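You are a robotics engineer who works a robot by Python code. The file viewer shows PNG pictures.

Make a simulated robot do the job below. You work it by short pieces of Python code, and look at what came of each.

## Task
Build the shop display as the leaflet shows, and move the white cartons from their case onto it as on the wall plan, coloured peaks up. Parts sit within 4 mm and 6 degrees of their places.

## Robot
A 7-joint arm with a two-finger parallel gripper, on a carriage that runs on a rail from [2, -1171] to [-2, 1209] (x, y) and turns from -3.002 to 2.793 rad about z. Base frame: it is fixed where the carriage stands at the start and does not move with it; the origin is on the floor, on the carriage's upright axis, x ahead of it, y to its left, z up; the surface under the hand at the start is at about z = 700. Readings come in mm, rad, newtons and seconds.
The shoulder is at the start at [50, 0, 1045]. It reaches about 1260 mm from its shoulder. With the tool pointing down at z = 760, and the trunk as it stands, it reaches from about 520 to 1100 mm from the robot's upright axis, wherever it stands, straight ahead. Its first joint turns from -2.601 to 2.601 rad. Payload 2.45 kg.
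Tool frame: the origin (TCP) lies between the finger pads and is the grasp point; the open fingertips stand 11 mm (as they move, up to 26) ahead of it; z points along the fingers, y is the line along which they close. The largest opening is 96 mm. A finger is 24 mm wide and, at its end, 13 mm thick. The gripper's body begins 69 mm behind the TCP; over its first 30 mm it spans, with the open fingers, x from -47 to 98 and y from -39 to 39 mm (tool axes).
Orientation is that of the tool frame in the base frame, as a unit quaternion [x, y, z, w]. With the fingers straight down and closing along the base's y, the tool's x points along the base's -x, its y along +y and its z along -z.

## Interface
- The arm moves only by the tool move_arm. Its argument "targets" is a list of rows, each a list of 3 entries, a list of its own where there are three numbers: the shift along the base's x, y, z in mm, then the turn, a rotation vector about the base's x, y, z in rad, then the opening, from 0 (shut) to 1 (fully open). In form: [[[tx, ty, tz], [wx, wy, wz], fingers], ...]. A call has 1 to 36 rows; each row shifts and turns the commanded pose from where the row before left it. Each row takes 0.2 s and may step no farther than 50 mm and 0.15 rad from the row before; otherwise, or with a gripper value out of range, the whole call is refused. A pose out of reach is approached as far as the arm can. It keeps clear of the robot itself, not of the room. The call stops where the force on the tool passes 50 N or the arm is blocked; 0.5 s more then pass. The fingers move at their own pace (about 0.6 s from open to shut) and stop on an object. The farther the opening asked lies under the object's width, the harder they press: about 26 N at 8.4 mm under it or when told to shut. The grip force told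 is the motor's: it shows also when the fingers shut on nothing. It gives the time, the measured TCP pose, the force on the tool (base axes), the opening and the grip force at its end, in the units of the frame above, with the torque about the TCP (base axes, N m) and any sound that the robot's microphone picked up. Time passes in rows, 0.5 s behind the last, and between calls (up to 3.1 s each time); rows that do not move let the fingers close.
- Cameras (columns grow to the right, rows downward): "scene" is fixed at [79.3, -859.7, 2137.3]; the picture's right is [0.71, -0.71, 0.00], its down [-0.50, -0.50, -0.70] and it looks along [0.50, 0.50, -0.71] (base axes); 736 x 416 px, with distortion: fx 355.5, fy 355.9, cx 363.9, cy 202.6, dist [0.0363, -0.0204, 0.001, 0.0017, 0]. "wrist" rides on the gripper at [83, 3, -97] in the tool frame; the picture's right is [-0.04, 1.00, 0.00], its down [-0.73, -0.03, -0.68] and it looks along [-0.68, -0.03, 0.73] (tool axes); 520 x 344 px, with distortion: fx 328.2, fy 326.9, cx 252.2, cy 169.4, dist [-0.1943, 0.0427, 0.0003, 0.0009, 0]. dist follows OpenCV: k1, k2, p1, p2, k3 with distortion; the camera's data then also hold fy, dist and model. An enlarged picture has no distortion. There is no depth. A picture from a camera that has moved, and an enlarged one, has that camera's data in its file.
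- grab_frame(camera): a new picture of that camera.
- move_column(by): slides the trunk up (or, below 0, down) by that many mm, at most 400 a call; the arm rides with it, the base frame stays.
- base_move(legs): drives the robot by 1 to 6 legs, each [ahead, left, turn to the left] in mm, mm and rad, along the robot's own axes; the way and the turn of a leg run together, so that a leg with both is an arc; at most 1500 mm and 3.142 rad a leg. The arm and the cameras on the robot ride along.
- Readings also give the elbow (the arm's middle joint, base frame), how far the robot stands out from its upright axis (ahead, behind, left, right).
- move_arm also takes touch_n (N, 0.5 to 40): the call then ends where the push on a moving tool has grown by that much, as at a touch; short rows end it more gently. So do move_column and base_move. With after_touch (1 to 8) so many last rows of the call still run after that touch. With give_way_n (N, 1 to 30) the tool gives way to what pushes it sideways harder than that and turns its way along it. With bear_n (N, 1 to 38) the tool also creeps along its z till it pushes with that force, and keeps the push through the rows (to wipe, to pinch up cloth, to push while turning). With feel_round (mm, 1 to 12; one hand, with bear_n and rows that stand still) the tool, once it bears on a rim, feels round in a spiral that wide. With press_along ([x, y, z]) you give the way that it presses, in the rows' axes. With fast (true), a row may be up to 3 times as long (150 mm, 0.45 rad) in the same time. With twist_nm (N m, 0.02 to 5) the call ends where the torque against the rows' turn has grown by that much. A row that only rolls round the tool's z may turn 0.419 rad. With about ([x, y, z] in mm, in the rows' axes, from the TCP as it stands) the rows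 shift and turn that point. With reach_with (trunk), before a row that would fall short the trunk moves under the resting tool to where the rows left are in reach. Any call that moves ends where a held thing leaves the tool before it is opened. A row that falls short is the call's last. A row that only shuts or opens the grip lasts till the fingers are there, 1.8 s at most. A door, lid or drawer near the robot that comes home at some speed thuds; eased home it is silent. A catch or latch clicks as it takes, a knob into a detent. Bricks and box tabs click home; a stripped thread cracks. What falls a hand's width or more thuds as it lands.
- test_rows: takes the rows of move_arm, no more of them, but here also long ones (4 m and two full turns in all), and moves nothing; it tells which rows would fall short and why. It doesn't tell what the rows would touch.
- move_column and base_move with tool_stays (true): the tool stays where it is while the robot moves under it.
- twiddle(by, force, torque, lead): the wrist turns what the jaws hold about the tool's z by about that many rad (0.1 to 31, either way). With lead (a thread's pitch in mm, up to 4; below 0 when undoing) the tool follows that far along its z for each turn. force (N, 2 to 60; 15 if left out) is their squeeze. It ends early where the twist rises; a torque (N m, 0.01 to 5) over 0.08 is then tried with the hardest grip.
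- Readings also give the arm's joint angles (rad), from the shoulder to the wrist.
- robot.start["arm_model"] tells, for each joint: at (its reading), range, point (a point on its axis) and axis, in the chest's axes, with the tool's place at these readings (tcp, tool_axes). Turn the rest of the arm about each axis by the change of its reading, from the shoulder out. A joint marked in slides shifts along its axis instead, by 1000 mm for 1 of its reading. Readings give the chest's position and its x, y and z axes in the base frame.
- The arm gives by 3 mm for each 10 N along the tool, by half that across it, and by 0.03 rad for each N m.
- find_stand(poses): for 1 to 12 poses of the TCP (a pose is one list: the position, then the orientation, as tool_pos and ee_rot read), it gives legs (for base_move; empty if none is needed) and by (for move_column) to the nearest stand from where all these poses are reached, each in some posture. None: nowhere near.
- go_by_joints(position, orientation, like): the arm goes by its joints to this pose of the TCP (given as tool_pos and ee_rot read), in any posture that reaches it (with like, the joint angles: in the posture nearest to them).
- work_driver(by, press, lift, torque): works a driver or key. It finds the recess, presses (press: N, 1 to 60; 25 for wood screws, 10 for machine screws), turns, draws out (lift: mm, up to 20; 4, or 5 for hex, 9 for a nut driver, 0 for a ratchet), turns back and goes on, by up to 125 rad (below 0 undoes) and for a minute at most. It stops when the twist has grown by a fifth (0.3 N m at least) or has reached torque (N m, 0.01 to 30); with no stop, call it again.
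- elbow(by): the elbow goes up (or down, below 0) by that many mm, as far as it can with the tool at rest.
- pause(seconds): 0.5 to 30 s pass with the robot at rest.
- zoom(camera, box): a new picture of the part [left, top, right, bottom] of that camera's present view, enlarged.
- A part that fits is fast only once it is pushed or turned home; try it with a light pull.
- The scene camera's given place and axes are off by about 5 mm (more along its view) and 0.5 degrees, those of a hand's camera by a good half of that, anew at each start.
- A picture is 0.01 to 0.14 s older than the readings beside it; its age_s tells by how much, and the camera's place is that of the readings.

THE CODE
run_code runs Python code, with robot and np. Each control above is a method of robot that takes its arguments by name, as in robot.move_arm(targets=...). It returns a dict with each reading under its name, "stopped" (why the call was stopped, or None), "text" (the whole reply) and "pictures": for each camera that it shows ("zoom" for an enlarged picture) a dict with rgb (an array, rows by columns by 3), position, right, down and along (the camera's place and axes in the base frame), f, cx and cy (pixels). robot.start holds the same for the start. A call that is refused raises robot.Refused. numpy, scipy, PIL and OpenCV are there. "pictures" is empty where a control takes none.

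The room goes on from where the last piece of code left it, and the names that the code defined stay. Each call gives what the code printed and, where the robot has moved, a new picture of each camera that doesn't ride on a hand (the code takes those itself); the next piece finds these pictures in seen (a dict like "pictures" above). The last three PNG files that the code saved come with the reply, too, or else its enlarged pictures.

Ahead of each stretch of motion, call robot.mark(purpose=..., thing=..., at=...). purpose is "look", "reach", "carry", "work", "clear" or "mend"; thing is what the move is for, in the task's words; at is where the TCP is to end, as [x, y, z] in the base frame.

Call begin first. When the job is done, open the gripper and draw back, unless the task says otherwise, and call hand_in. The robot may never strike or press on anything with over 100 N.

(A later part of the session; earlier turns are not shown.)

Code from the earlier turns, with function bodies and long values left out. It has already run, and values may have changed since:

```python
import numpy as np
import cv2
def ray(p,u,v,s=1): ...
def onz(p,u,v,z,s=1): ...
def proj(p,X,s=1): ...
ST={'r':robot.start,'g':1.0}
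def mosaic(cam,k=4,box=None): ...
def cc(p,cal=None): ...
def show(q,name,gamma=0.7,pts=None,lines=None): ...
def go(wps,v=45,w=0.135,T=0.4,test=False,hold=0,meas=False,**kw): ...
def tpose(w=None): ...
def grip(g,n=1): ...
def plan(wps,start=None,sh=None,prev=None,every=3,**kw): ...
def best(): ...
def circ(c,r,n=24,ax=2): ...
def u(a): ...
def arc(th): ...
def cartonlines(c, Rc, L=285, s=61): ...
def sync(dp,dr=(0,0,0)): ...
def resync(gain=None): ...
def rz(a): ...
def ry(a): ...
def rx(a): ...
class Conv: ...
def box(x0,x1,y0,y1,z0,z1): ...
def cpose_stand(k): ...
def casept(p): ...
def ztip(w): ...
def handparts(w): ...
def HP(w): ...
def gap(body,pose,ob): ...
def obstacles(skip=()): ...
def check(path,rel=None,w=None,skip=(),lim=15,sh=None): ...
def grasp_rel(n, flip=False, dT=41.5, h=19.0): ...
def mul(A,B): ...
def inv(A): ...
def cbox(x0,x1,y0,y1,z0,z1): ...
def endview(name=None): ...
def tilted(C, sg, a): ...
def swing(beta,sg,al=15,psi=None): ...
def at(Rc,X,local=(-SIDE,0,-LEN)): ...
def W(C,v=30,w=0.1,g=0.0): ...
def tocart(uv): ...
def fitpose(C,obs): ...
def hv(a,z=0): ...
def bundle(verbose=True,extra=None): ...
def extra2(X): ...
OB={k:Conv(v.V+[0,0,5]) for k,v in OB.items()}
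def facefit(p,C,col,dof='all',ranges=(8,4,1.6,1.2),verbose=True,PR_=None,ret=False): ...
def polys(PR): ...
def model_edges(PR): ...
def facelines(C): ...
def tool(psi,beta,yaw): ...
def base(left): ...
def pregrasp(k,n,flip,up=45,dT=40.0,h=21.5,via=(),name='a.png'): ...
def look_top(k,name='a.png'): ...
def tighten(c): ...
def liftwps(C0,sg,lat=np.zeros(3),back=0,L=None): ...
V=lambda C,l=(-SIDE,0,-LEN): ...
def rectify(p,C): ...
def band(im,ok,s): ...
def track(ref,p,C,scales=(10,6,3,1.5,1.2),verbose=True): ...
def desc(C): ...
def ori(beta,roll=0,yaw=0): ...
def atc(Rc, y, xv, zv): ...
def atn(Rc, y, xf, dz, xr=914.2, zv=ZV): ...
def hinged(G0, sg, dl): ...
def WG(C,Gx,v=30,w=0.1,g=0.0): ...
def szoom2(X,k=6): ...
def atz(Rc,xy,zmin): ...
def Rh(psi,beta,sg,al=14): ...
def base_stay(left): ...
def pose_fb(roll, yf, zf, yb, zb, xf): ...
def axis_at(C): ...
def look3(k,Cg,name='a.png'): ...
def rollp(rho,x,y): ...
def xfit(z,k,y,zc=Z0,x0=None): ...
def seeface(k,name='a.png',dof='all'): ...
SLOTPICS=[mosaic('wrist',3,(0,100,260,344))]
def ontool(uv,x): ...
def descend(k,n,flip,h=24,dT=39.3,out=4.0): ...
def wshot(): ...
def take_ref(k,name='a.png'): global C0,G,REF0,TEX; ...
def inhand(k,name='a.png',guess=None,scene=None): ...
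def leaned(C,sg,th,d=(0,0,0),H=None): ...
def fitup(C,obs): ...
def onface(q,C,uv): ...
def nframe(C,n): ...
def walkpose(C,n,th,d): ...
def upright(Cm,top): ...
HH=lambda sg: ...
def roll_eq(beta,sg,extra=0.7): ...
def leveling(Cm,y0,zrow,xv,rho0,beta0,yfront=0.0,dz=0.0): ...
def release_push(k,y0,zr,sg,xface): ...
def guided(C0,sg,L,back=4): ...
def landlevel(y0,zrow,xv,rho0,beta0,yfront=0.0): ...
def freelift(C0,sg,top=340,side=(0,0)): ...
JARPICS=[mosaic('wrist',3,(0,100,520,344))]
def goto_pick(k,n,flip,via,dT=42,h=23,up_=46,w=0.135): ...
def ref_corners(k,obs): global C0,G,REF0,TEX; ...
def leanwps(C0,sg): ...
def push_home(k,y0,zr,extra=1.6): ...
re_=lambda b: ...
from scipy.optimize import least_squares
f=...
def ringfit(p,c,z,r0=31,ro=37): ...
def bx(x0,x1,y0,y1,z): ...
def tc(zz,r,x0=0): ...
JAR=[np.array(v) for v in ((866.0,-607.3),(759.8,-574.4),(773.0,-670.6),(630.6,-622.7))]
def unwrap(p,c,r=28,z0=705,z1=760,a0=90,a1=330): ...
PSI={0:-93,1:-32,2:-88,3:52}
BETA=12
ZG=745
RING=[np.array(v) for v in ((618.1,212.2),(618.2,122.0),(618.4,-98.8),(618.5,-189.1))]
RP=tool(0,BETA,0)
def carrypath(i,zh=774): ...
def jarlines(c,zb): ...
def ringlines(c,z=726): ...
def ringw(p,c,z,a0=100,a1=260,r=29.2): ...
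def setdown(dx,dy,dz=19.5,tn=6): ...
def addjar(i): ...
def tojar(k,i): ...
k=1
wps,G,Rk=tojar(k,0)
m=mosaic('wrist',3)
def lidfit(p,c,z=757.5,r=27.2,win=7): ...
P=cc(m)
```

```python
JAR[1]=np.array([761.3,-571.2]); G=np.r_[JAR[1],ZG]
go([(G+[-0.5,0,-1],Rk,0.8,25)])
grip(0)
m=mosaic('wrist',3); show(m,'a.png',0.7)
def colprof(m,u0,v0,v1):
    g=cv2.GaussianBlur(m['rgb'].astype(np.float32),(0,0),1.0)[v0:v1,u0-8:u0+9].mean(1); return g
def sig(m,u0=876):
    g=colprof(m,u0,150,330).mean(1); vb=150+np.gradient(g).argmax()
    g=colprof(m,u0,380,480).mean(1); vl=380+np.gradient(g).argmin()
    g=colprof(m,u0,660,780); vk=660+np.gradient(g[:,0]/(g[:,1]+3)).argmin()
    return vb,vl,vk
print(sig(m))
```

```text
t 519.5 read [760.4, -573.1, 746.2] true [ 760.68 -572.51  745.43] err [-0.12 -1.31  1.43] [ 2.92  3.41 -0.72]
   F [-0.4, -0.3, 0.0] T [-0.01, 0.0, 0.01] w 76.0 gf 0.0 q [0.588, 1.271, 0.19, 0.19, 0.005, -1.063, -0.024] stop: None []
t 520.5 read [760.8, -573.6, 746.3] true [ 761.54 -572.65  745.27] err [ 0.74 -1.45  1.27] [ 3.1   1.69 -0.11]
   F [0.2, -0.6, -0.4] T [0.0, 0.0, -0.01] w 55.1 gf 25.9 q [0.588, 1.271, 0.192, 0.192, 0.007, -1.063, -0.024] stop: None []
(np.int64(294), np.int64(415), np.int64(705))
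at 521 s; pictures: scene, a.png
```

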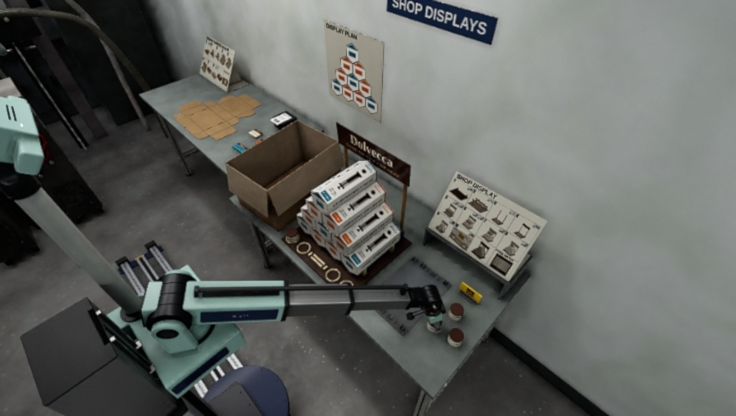

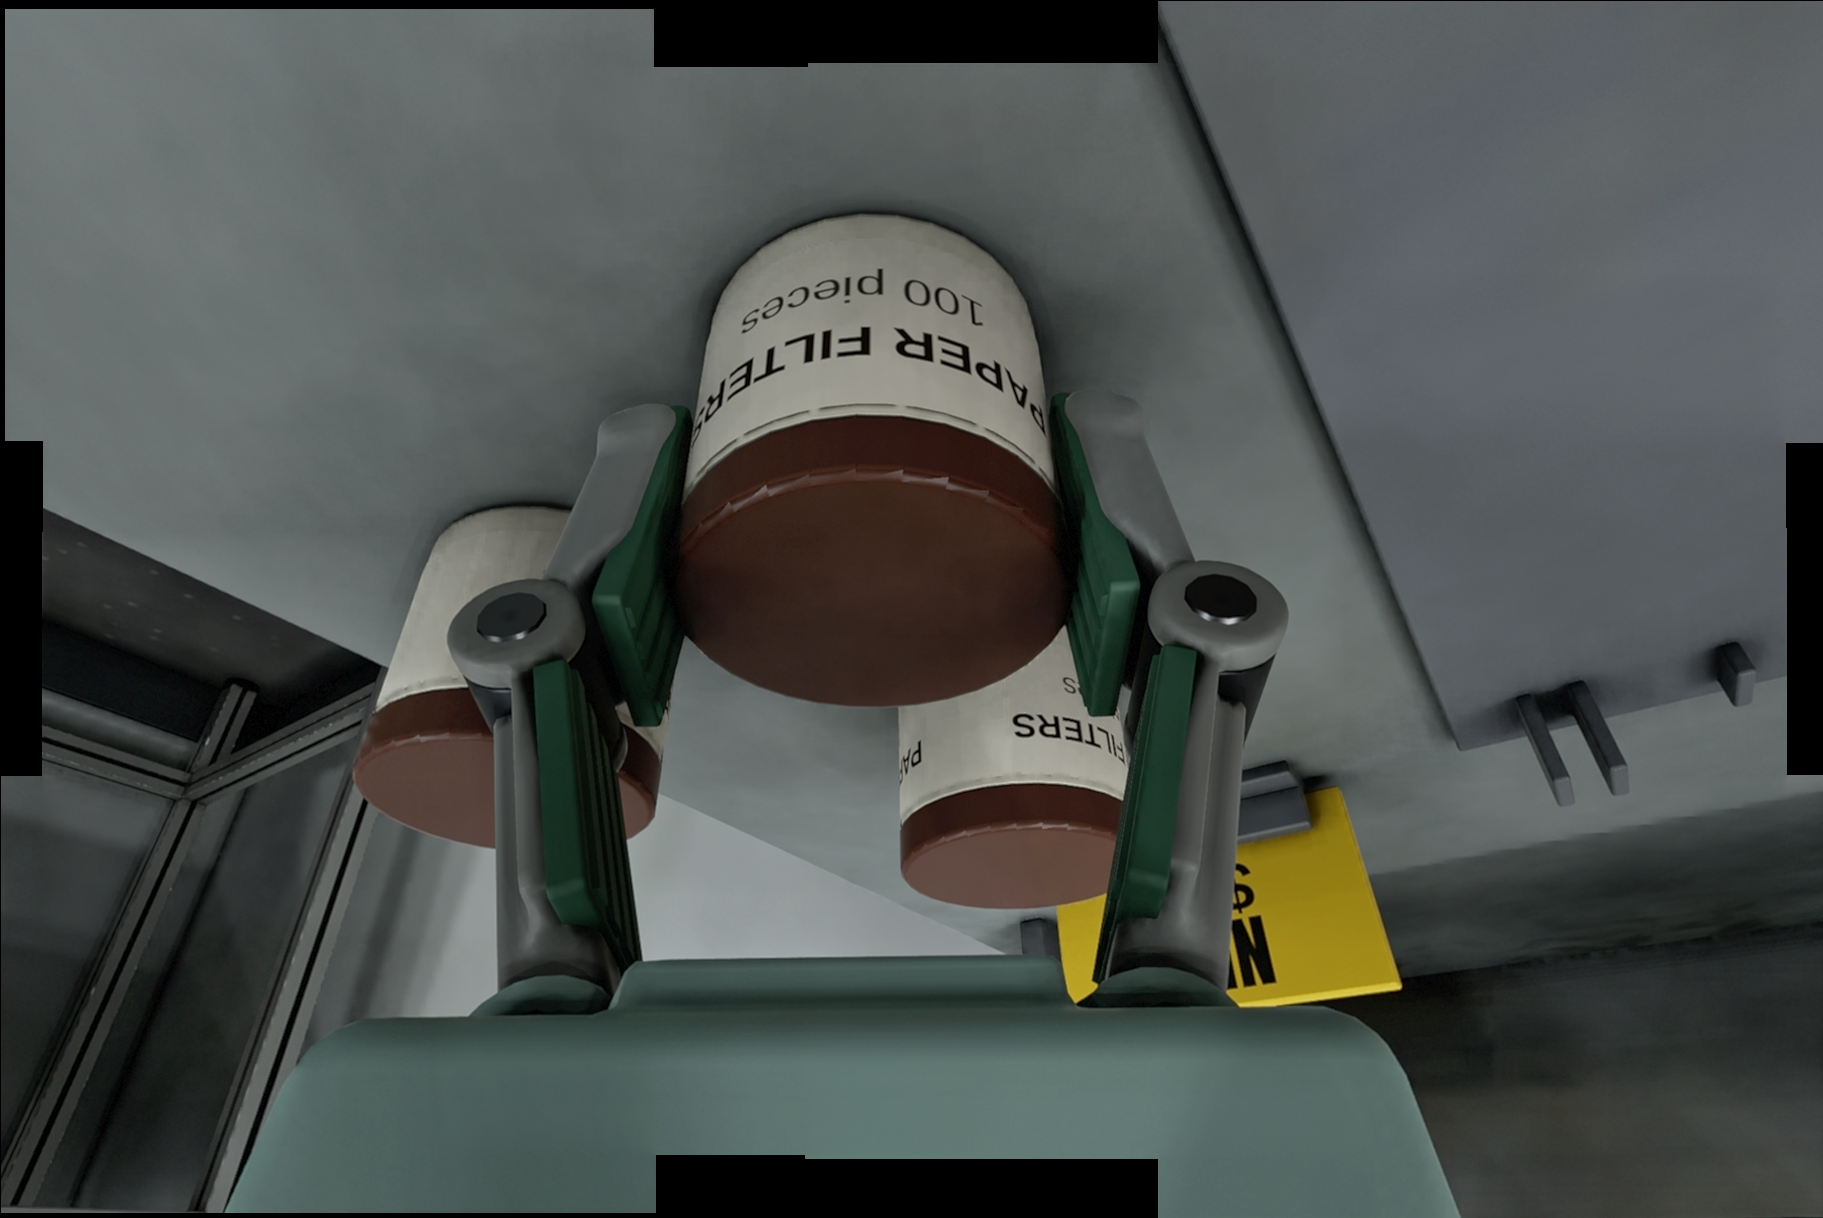

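```python
def inhand(m,s,psi):
    P=cc(m); p,R=tpose(); Rh=rz(psi)
    # rays in the level hand frame
    o=Rh.inv().apply(P['position']-p); sl=[]
    for v in s:
        d=Rh.inv().apply(ray(P,876,v)[1]); sl.append(d[0]/-d[2])
    return o,np.array(sl)
def shift(m,s,psi):
    o,s1=inhand(m,s,psi); _,s0=inhand(m,(223,427,713),psi)
    zs=np.array([-42.5,1,9.]); h=o[2]-zs
    A=np.c_[np.ones(3),s1]; b=h*(s1-s0)
    return np.linalg.lstsq(A,b,rcond=None)[0], b
d,b=shift(m,(213,415,705),PSI[1]); print(d,b)
OB.pop('jar1',None)
def carry2(x,y,zh=773):
    p,R=ST['cmd']
    w=[(p+[0,0,72],R,0,30),(np.r_[602,-330,835],RP,0,45)]
    if y>-150: w+=[(np.r_[606,y-45,828],RP,0,45)]
    return w+[(np.r_[x,y,zh+24],RP,0,35),(np.r_[x,y,zh],RP,0,15)]
wps=carry2(615.9-d[0],121.6)
Q=plan(wps,every=0); res=check(ST['path'],w=55,lim=20)
robot.mark(purpose='carry',thing='second jar',at=[617,120,760])
go(wps)
m=mosaic('wrist',3); show(m,'a.png',0.7)
print(ringw(m,(617.5,120),724))
```

```text
[-1.05 -0.92] [-1.61 -1.94 -2.7 ]
rows 24 min [ -0.42   1.2  534.87  -0.1   -1.13  -0.41] max [  0.58   1.34 840.93   0.09  -1.01   0.46] step [ 0.08  0.03 37.88  0.02  0.03  0.09]
close: [(15.7, 24, ('linkp', 'placed0')), (18.6, 24, ('fingp', 'rings')), (19.5, 24, ('fingm', 'rings'))]
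t 525.8 read [615.5, 119.5, 776.3] true [615.66 119.26 775.34] err [-1.29 -2.34  2.34] [ 6.39  2.3  -5.04]
   F [-0.3, 0.7, -0.3] T [0.0, -0.02, -0.01] w 55.1 gf 26.1 q [-0.403, 1.203, 0.075, 0.075, -0.093, -1.012, 0.459] stop: None []
(array([618.51, 120.13,  29.83]), array([617.76, 120.16]))
at 526 s; pictures: scene, a.png
```

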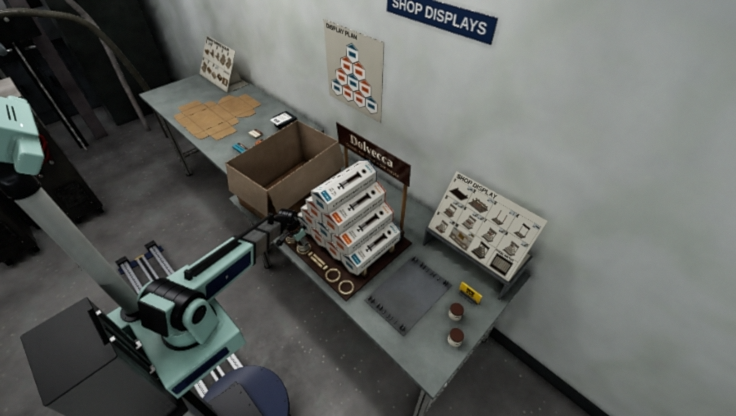

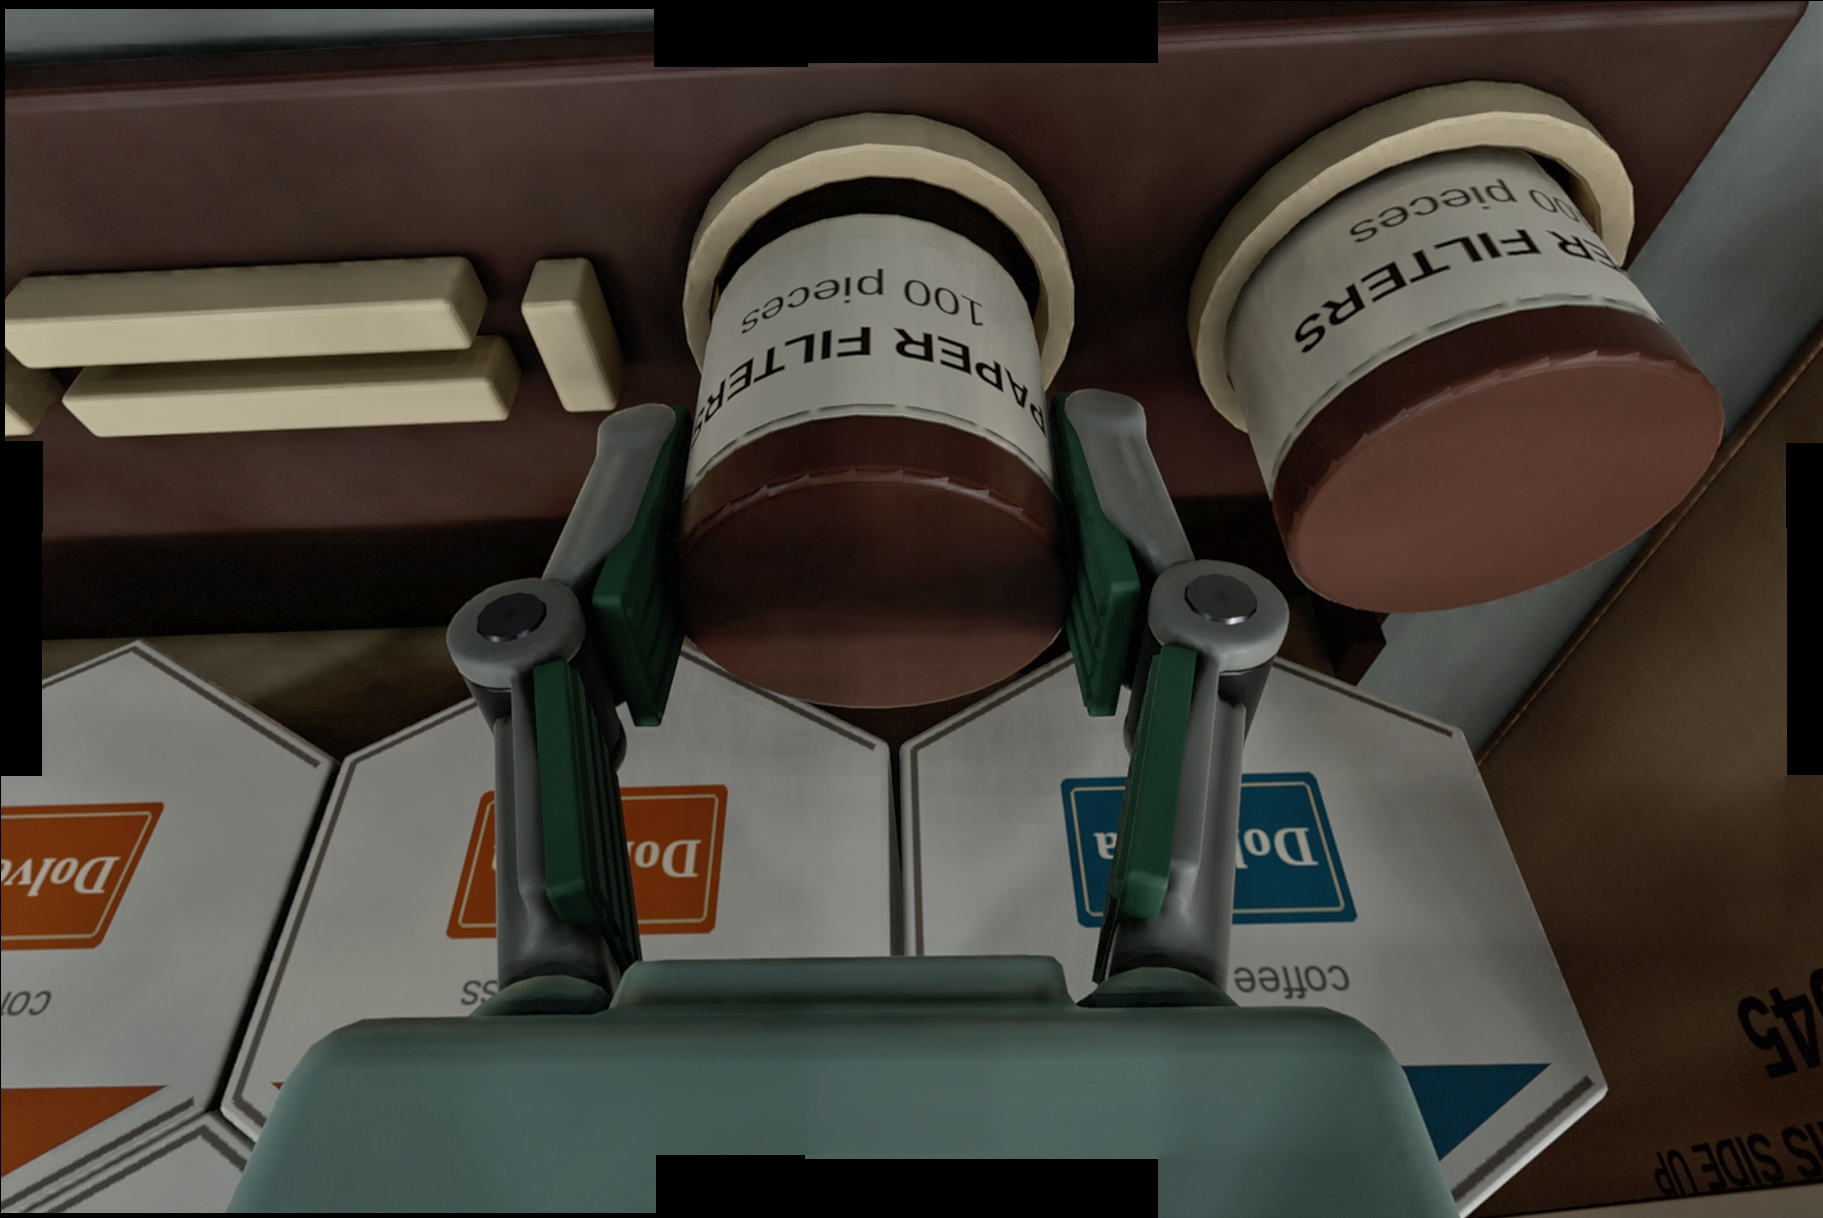

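```python
SLOTPICS.append(m)
setdown(1.0,0.8,dz=20)
m=mosaic('wrist',3); show(m,'a.png',0.7)
```

```text
t 527.8 read [618.1, 120.5, 760.3] true [617.16 121.22 759.8 ] err [-0.8  -1.18  0.  ] [ 6.16  3.68 -5.24]
   F [0.3, 0.3, -0.4] T [0.01, 0.02, 0.04] w 55.1 gf 26.2 q [-0.403, 1.18, 0.079, 0.079, -0.094, -0.99, 0.461] stop: stopped in row 6: the force on the tool changed by as much as was asked; the commanded pose now lies on the row's line, as far along as the tool got []
at 528 s; pictures: scene, a.png
```

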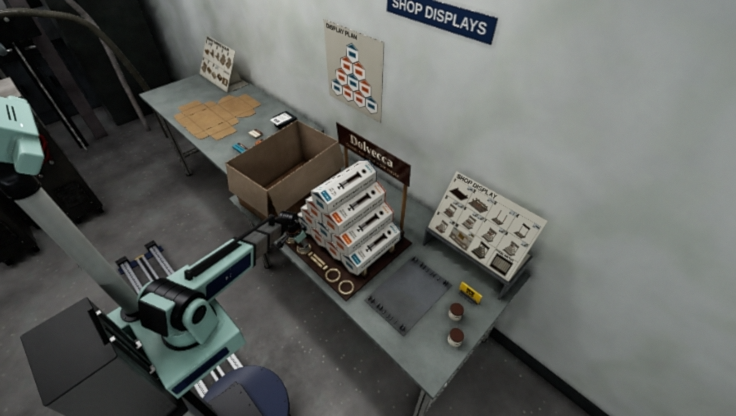

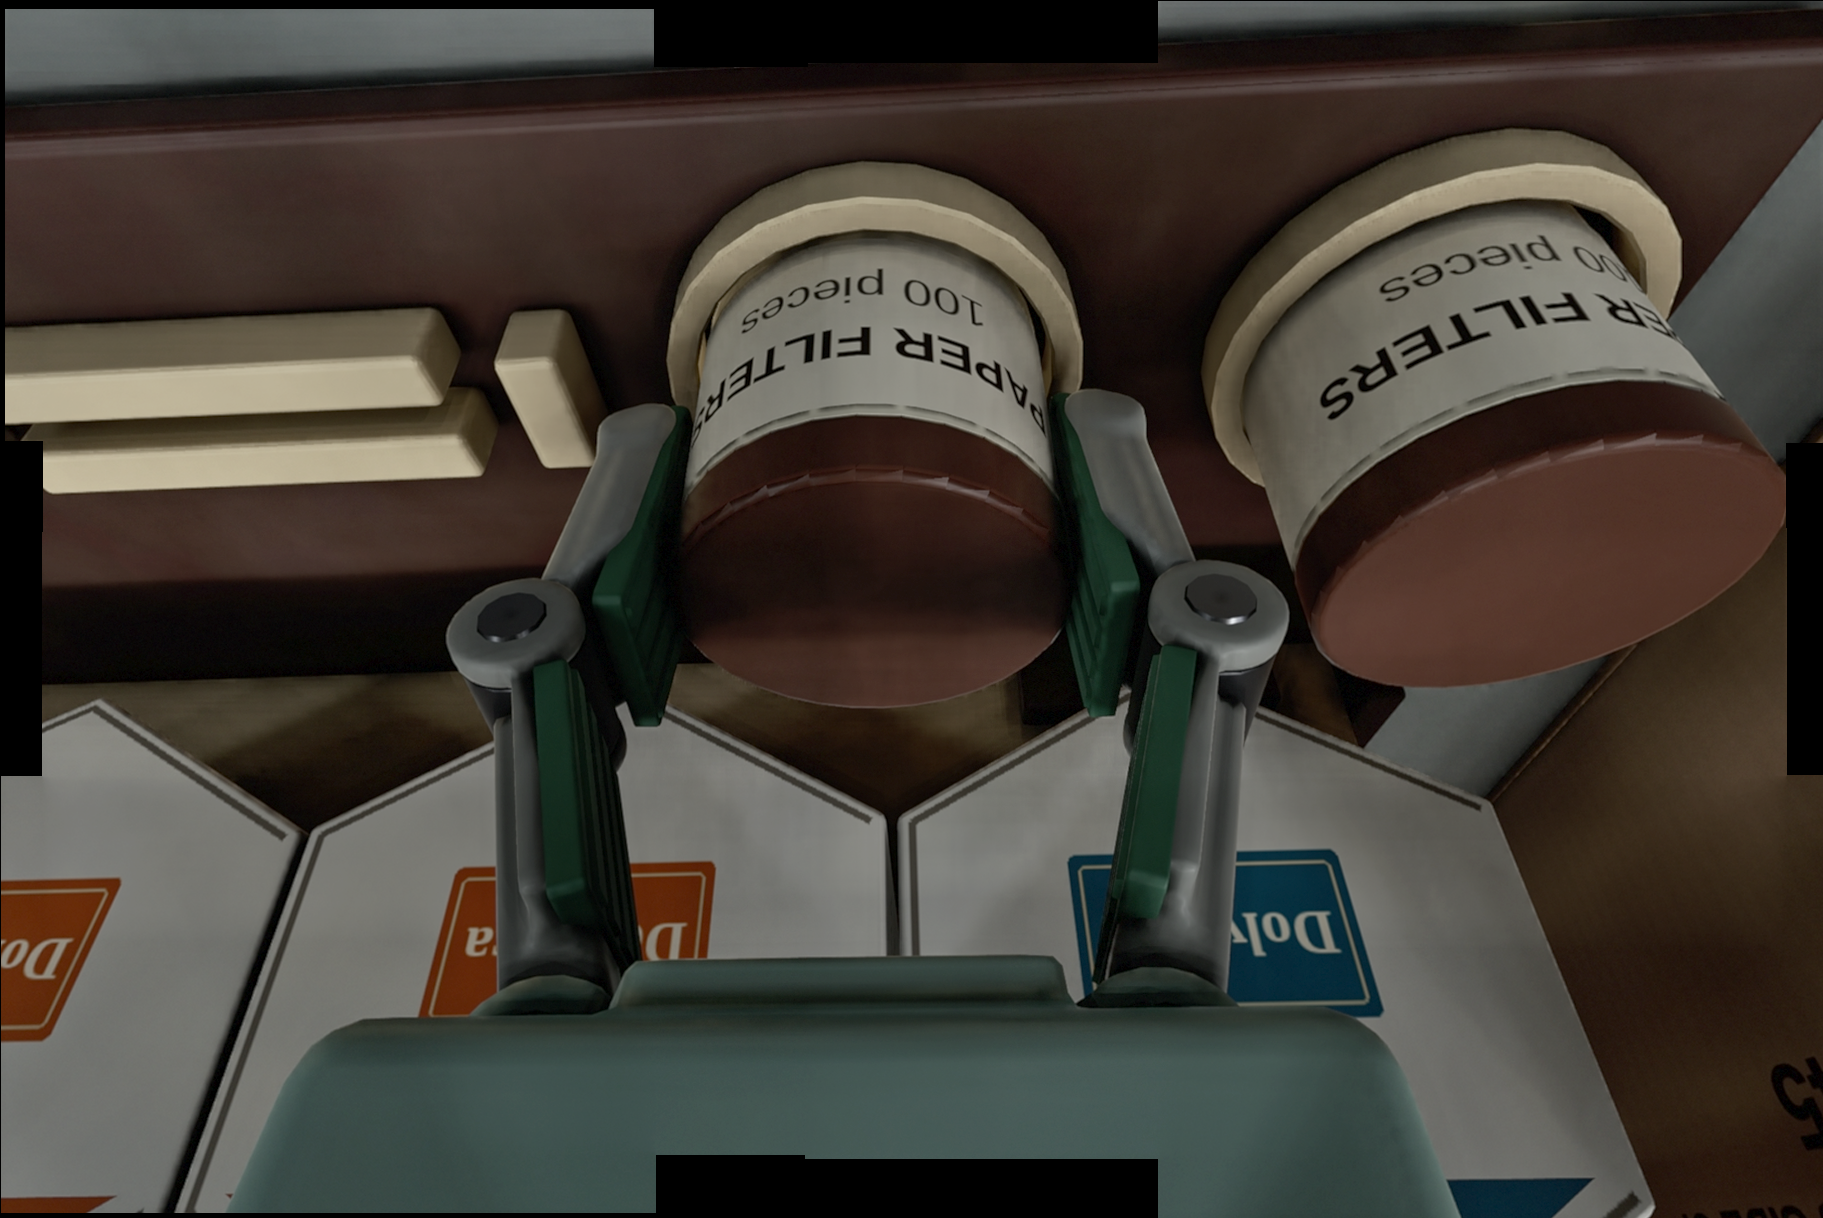

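```python
SLOTPICS.append(m)
addjar(1); k=2; JAR[2]=JAR[2]+[1.7,2.5]; JAR[0]=JAR[0]+[1.7,2.5]
wps,G,Rk=tojar(k,1)
Q=plan(wps,every=0); res=check(ST['path'],lim=14)
assert min(v[0] for v in res.values())>2
robot.mark(purpose='clear',thing='second jar',at=[607,120,807])
grip(0.72)
assert ST['r']['gripper_width']>65
robot.mark(purpose='reach',thing='third jar',at=[*map(float,G)])
go(wps)
m=mosaic('wrist',3); JARPICS.append(m)
f=lidfit(m,JAR[k],754.5); print(f)
show(m,'a.png',0.7,None,[circ((*f[:2],zz),27.3,48) for zz in (703,754.5)])
```

```text
rows 25 min [ -0.42   1.18 534.93  -0.18  -1.24  -0.34] max [  0.61   1.37 899.29   0.07  -0.99   0.98] step [ 0.09  0.03 32.46  0.03  0.03  0.12]
close: [(-24.0, 0, ('fingm', 'placed1')), (-23.8, 0, ('fingp', 'placed1')), (-0.3, 0, ('linkm', 'placed1')), (-0.3, 0, ('linkp', 'placed1')), (6.8, 0, ('fingp', 'rings')), (7.0, 0, ('fingm', 'rings'))]
Traceback (most recent call last):
  File "code218", line 6, in <module>
    assert min(v[0] for v in res.values())>2
           ^^^^^^^^^^^^^^^^^^^^^^^^^^^^^^^^^
AssertionError
at 528 s; pictures: none, as the robot has not moved
```

```python
robot.mark(purpose='clear',thing='second jar',at=[607,120,807])
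grip(0.72)
assert ST['r']['gripper_width']>65
Q=plan(wps,every=0); res=check(ST['path'],lim=14)
assert min(v[0] for v in res.values())>2
robot.mark(purpose='reach',thing='third jar',at=[*map(float,G)])
go(wps)
m=mosaic('wrist',3); JARPICS.append(m)
f=lidfit(m,JAR[k],754.5); print(f)
show(m,'a.png',0.7,None,[circ((*f[:2],zz),27.3,48) for zz in (703,754.5)])
```

```text
t 528.3 read [617.6, 120.4, 762.4] true [616.57 119.99 761.35] err [-1.38 -2.41  1.55] [ 5.38  2.29 -5.94]
   F [0.3, 0.4, -0.7] T [-0.03, -0.02, -0.01] w 68.8 gf 0.1 q [-0.403, 1.183, 0.079, 0.079, -0.094, -0.993, 0.461] stop: None []
rows 25 min [ -0.42   1.18 534.97  -0.18  -1.24  -0.34] max [  0.61   1.37 899.31   0.07  -0.99   0.98] step [ 0.09  0.03 32.46  0.03  0.03  0.12]
close: [(5.0, 0, ('fingm', 'placed1')), (5.2, 2, ('fingp', 'placed1')), (6.3, 0, ('linkp', 'placed0')), (8.4, 0, ('fingp', 'rings')), (9.6, 0, ('fingm', 'rings')), (9.6, 0, ('linkm', 'placed1')), (10.4, 0, ('linkp', 'placed1')), (12.9, 0, ('fingp', 'placed0'))]
t 534.0 read [774.0, -657.6, 807.0] true [ 773.9  -657.01  806.09] err [-0.35 -1.8   0.45] [ 0.11 -1.93 -2.66]
   F [0.5, -0.4, 0.2] T [-0.01, 0.01, -0.01] w 76.4 gf 0.1 q [0.616, 1.361, 0.22, 0.22, -0.178, -1.237, 0.977] stop: None []
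[ 776.45 -667.57   26.94]
at 534 s; pictures: scene, a.png
```

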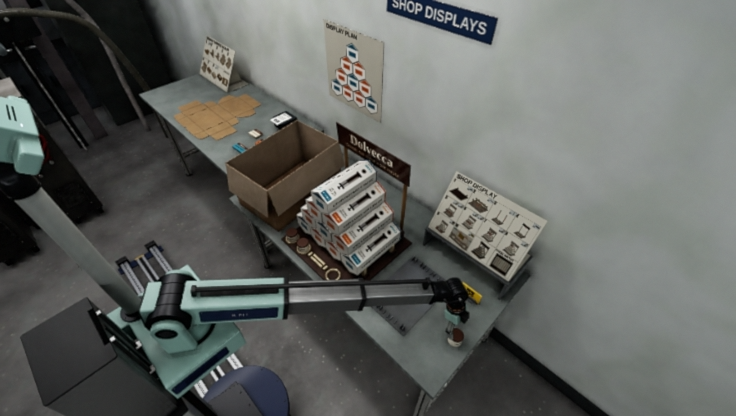

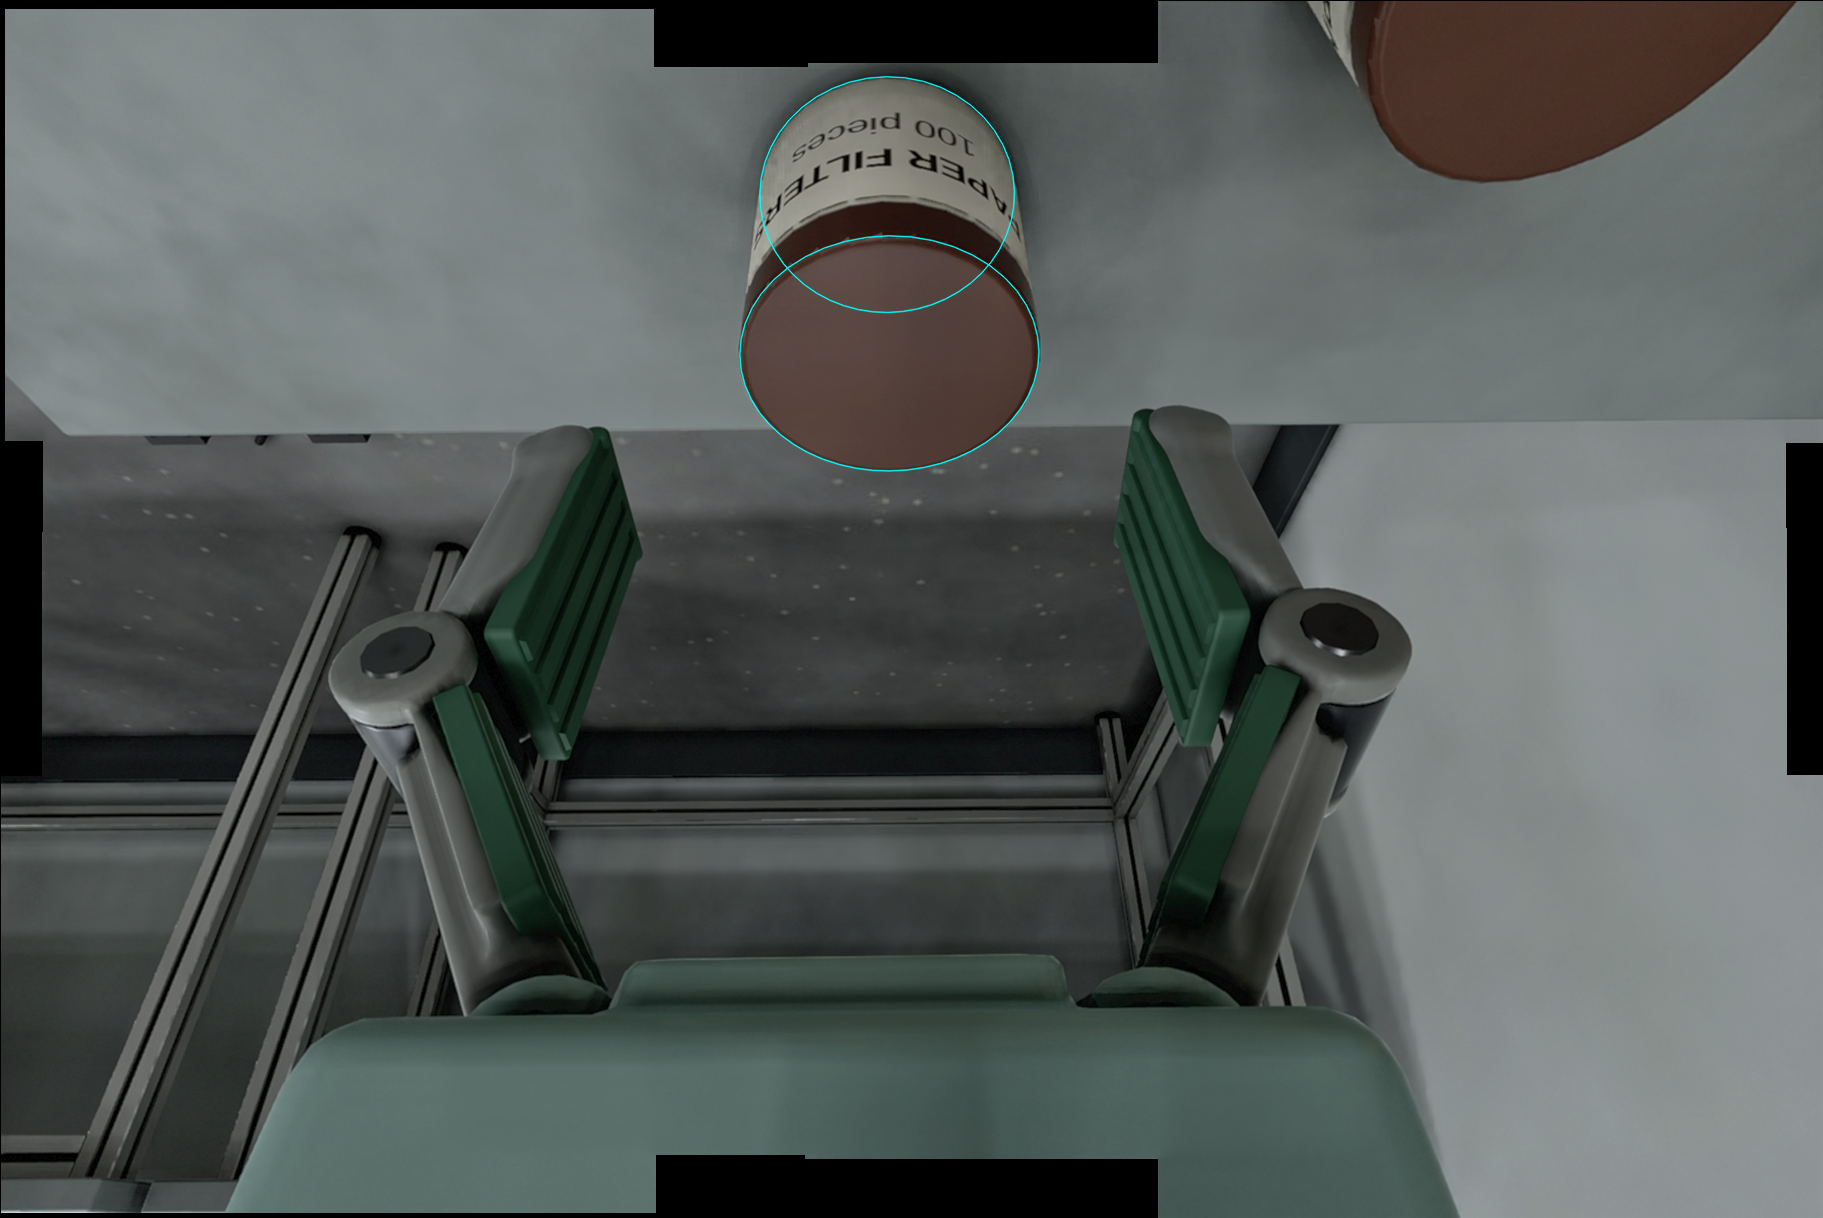

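```python
JAR[k]=f[:2].copy(); G=np.r_[JAR[k],ZG]
go([(G+[0.3,1.8,-1],Rk,0.8,25)])
grip(0)
m=mosaic('wrist',3); show(m,'a.png',0.7)
def sig(m,u0=876):
    g=colprof(m,u0,180,250).mean(1); vb=180+np.gradient(g).argmax()
    g=colprof(m,u0,380,480).mean(1); vl=380+np.gradient(g).argmin()
    g=colprof(m,u0,660,780); vk=660+np.gradient(g[:,0]/(g[:,1]+3)).argmin()
    return int(vb),int(vl),int(vk)
s=sig(m); d,b=shift(m,s,PSI[k]); print(s,d,b)
```

```text
t 535.5 read [777.5, -668.6, 746.5] true [ 776.51 -667.68  745.67] err [-0.24 -1.91  1.67] [-0.63 -2.05 -1.8 ]
   F [0.3, -0.2, 0.0] T [0.07, -0.01, 0.01] w 76.4 gf 0.1 q [0.625, 1.297, 0.232, 0.232, -0.18, -1.173, 0.979] stop: None []
t 536.6 read [777.6, -668.3, 746.7] true [ 776.56 -667.33  745.94] err [-0.19 -1.57  1.94] [-1.27 -1.29 -1.73]
   F [0.0, 0.0, 0.0] T [-0.02, 0.0, 0.0] w 55.1 gf 25.7 q [0.625, 1.297, 0.232, 0.232, -0.18, -1.173, 0.981] stop: None []
(212, 413, 755) [-12.15  13.17] [-1.77 -2.27 15.7 ]
at 537 s; pictures: scene, a.png
```

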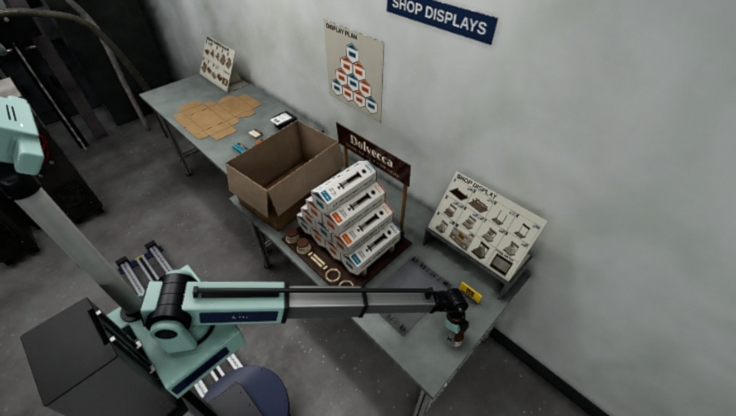

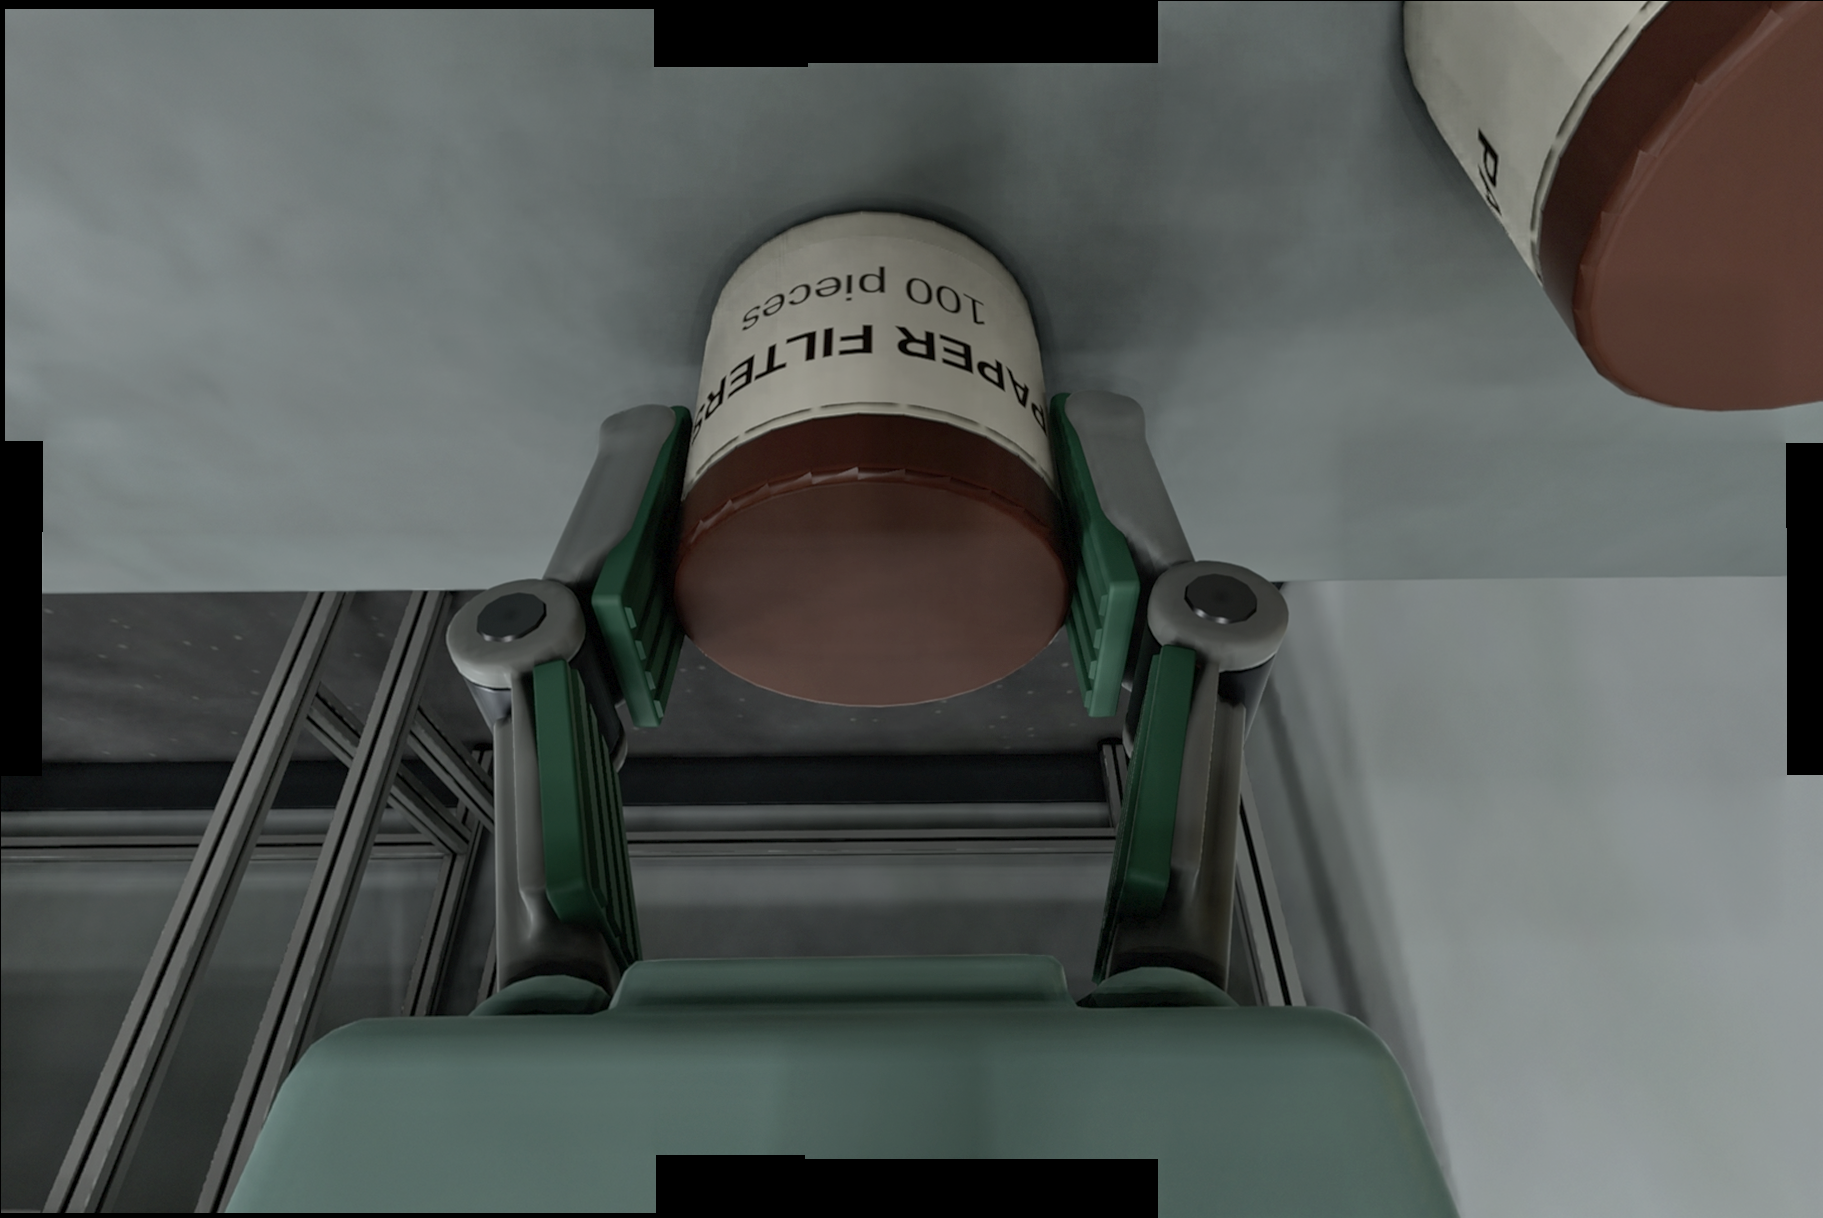

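```python
d,b=shift(m,(212,413,705),PSI[k]); print(d,b)
OB.pop('jar2',None)
wps=carry2(618.2,-98.6,771)
Q=plan(wps,every=0); res=check(ST['path'],w=55,lim=20)
assert not res or min(v[0] for v in res.values())>8
robot.mark(purpose='carry',thing='third jar',at=[617,-100,760])
go(wps)
m=mosaic('wrist',3); show(m,'a.png',0.7)
print(ringw(m,(617.8,-100.4),724),best()[0])
```

```text
[-1.41 -0.74] [-1.77 -2.27 -2.72]
rows 24 min [ -0.02   1.16 540.74  -0.18  -1.23  -0.39] max [  0.61   1.37 922.11   0.08  -0.96   0.98] step [ 0.08  0.03 31.47  0.03  0.03  0.12]
close: [(18.1, 24, ('fingm', 'rings')), (18.1, 24, ('fingp', 'rings'))]
t 541.9 read [619.2, -100.3, 773.0] true [ 619.35 -100.55  772.7 ] err [ 1.15 -1.95  1.7 ] [5.64 2.95 0.16]
   F [0.1, 0.3, -1.2] T [-0.01, -0.01, 0.01] w 55.1 gf 25.8 q [-0.005, 1.171, 0.054, 0.054, 0.005, -0.962, 0.01] stop: None []
(array([619.49, -99.89,  29.57]), array([619.03, -99.88])) [618.92 -99.82 772.23]
at 542 s; pictures: scene, a.png
```

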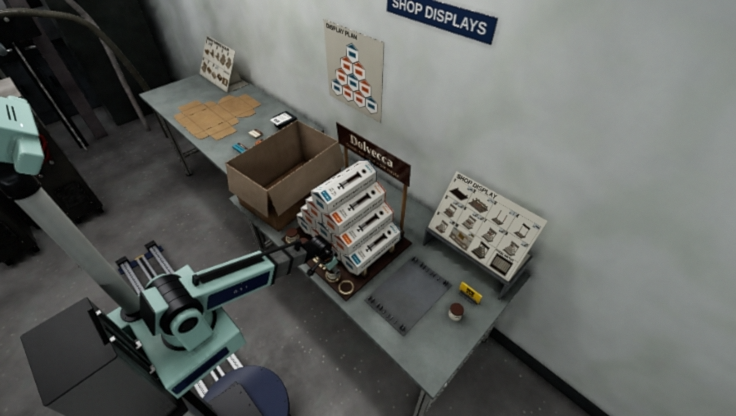

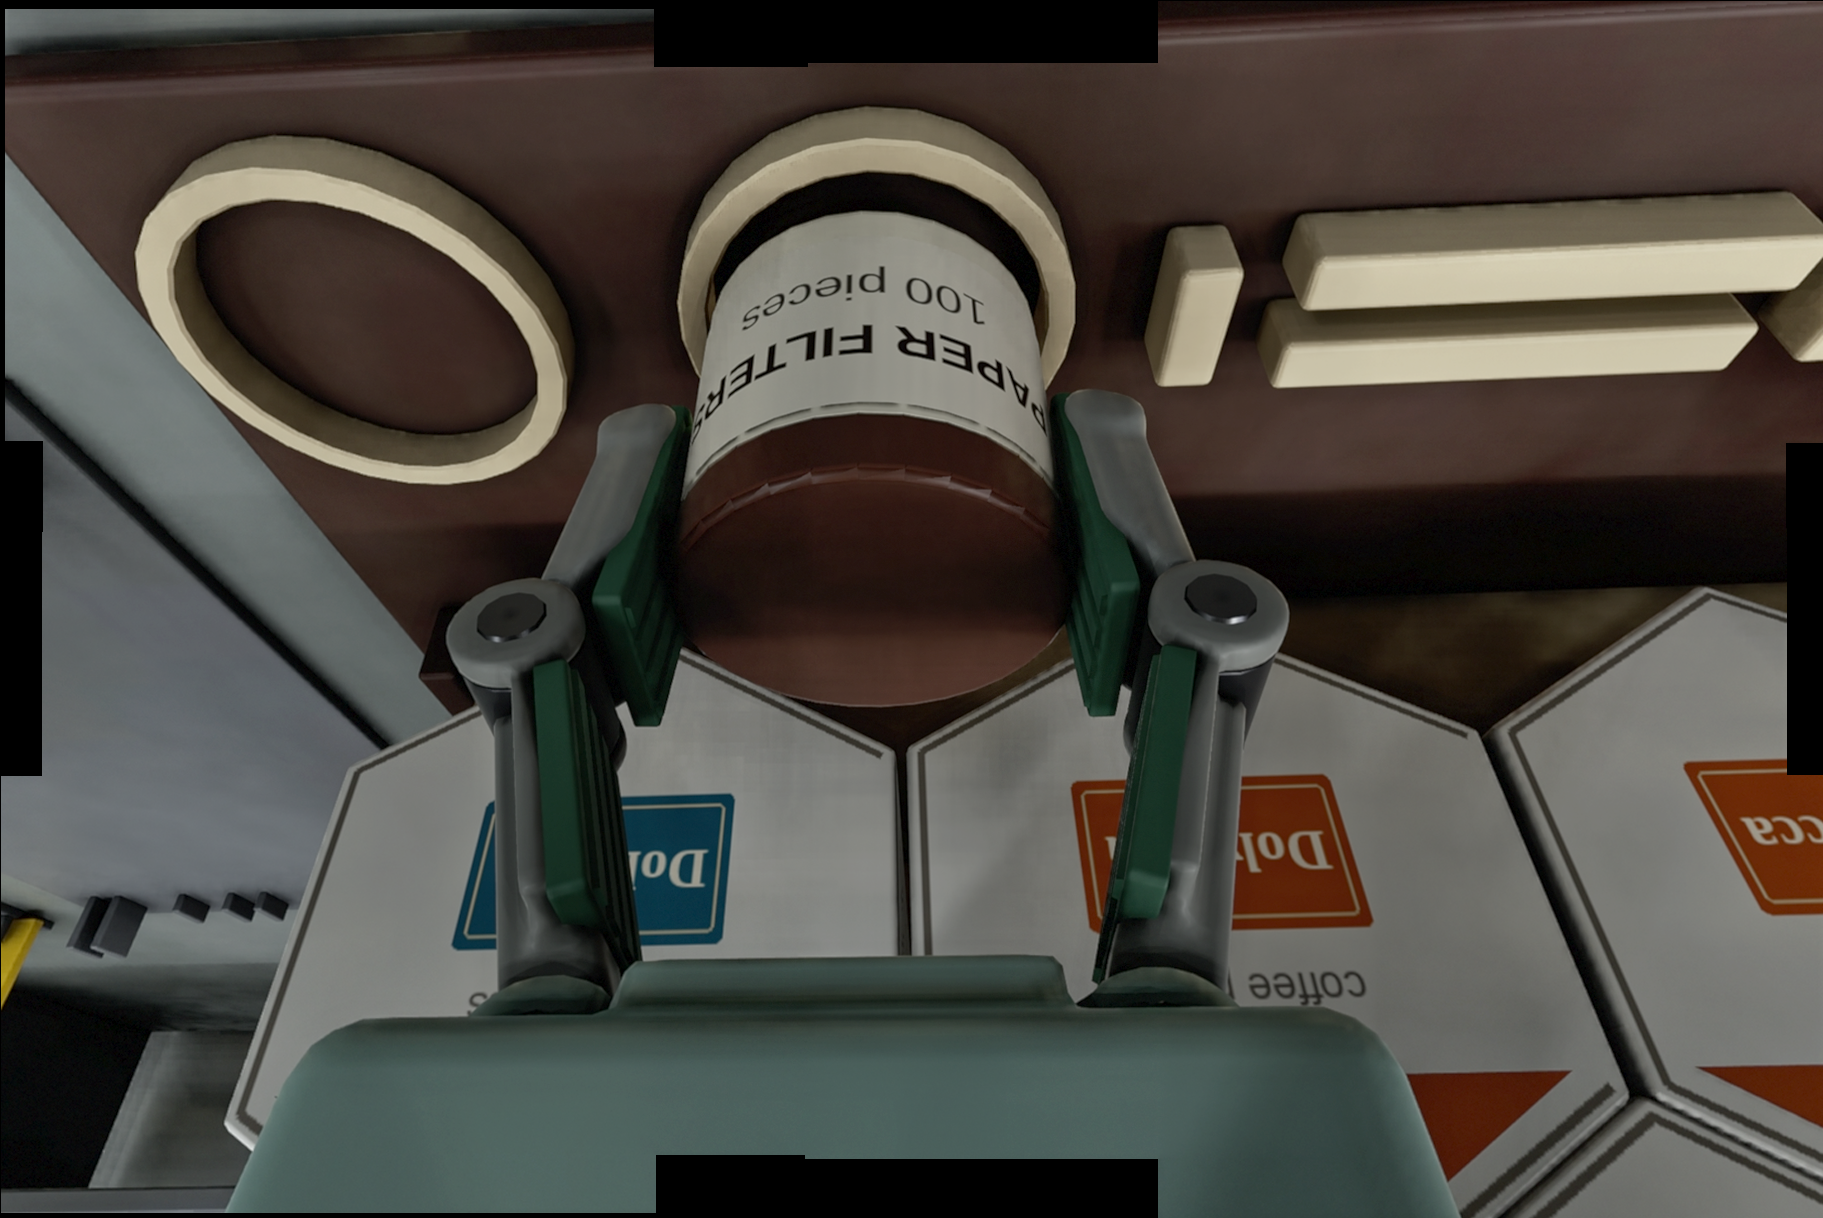

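```python
SLOTPICS.append(m)
setdown(-1.0,0.6,dz=17)
m=mosaic('wrist',3); show(m,'a.png',0.7)
```

```text
t 543.7 read [617.6, -99.8, 760.6] true [ 616.99 -100.34  761.24] err [-0.21 -2.34  0.  ] [ 8.94  2.37 -1.37]
   F [0.4, 0.2, 0.6] T [-0.01, 0.0, 0.01] w 55.1 gf 25.5 q [-0.007, 1.148, 0.056, 0.056, 0.005, -0.941, 0.012] stop: stopped in row 5: the force on the tool changed by as much as was asked; the commanded pose now lies on the row's line, as far along as the tool got []
at 544 s; pictures: scene, a.png
```

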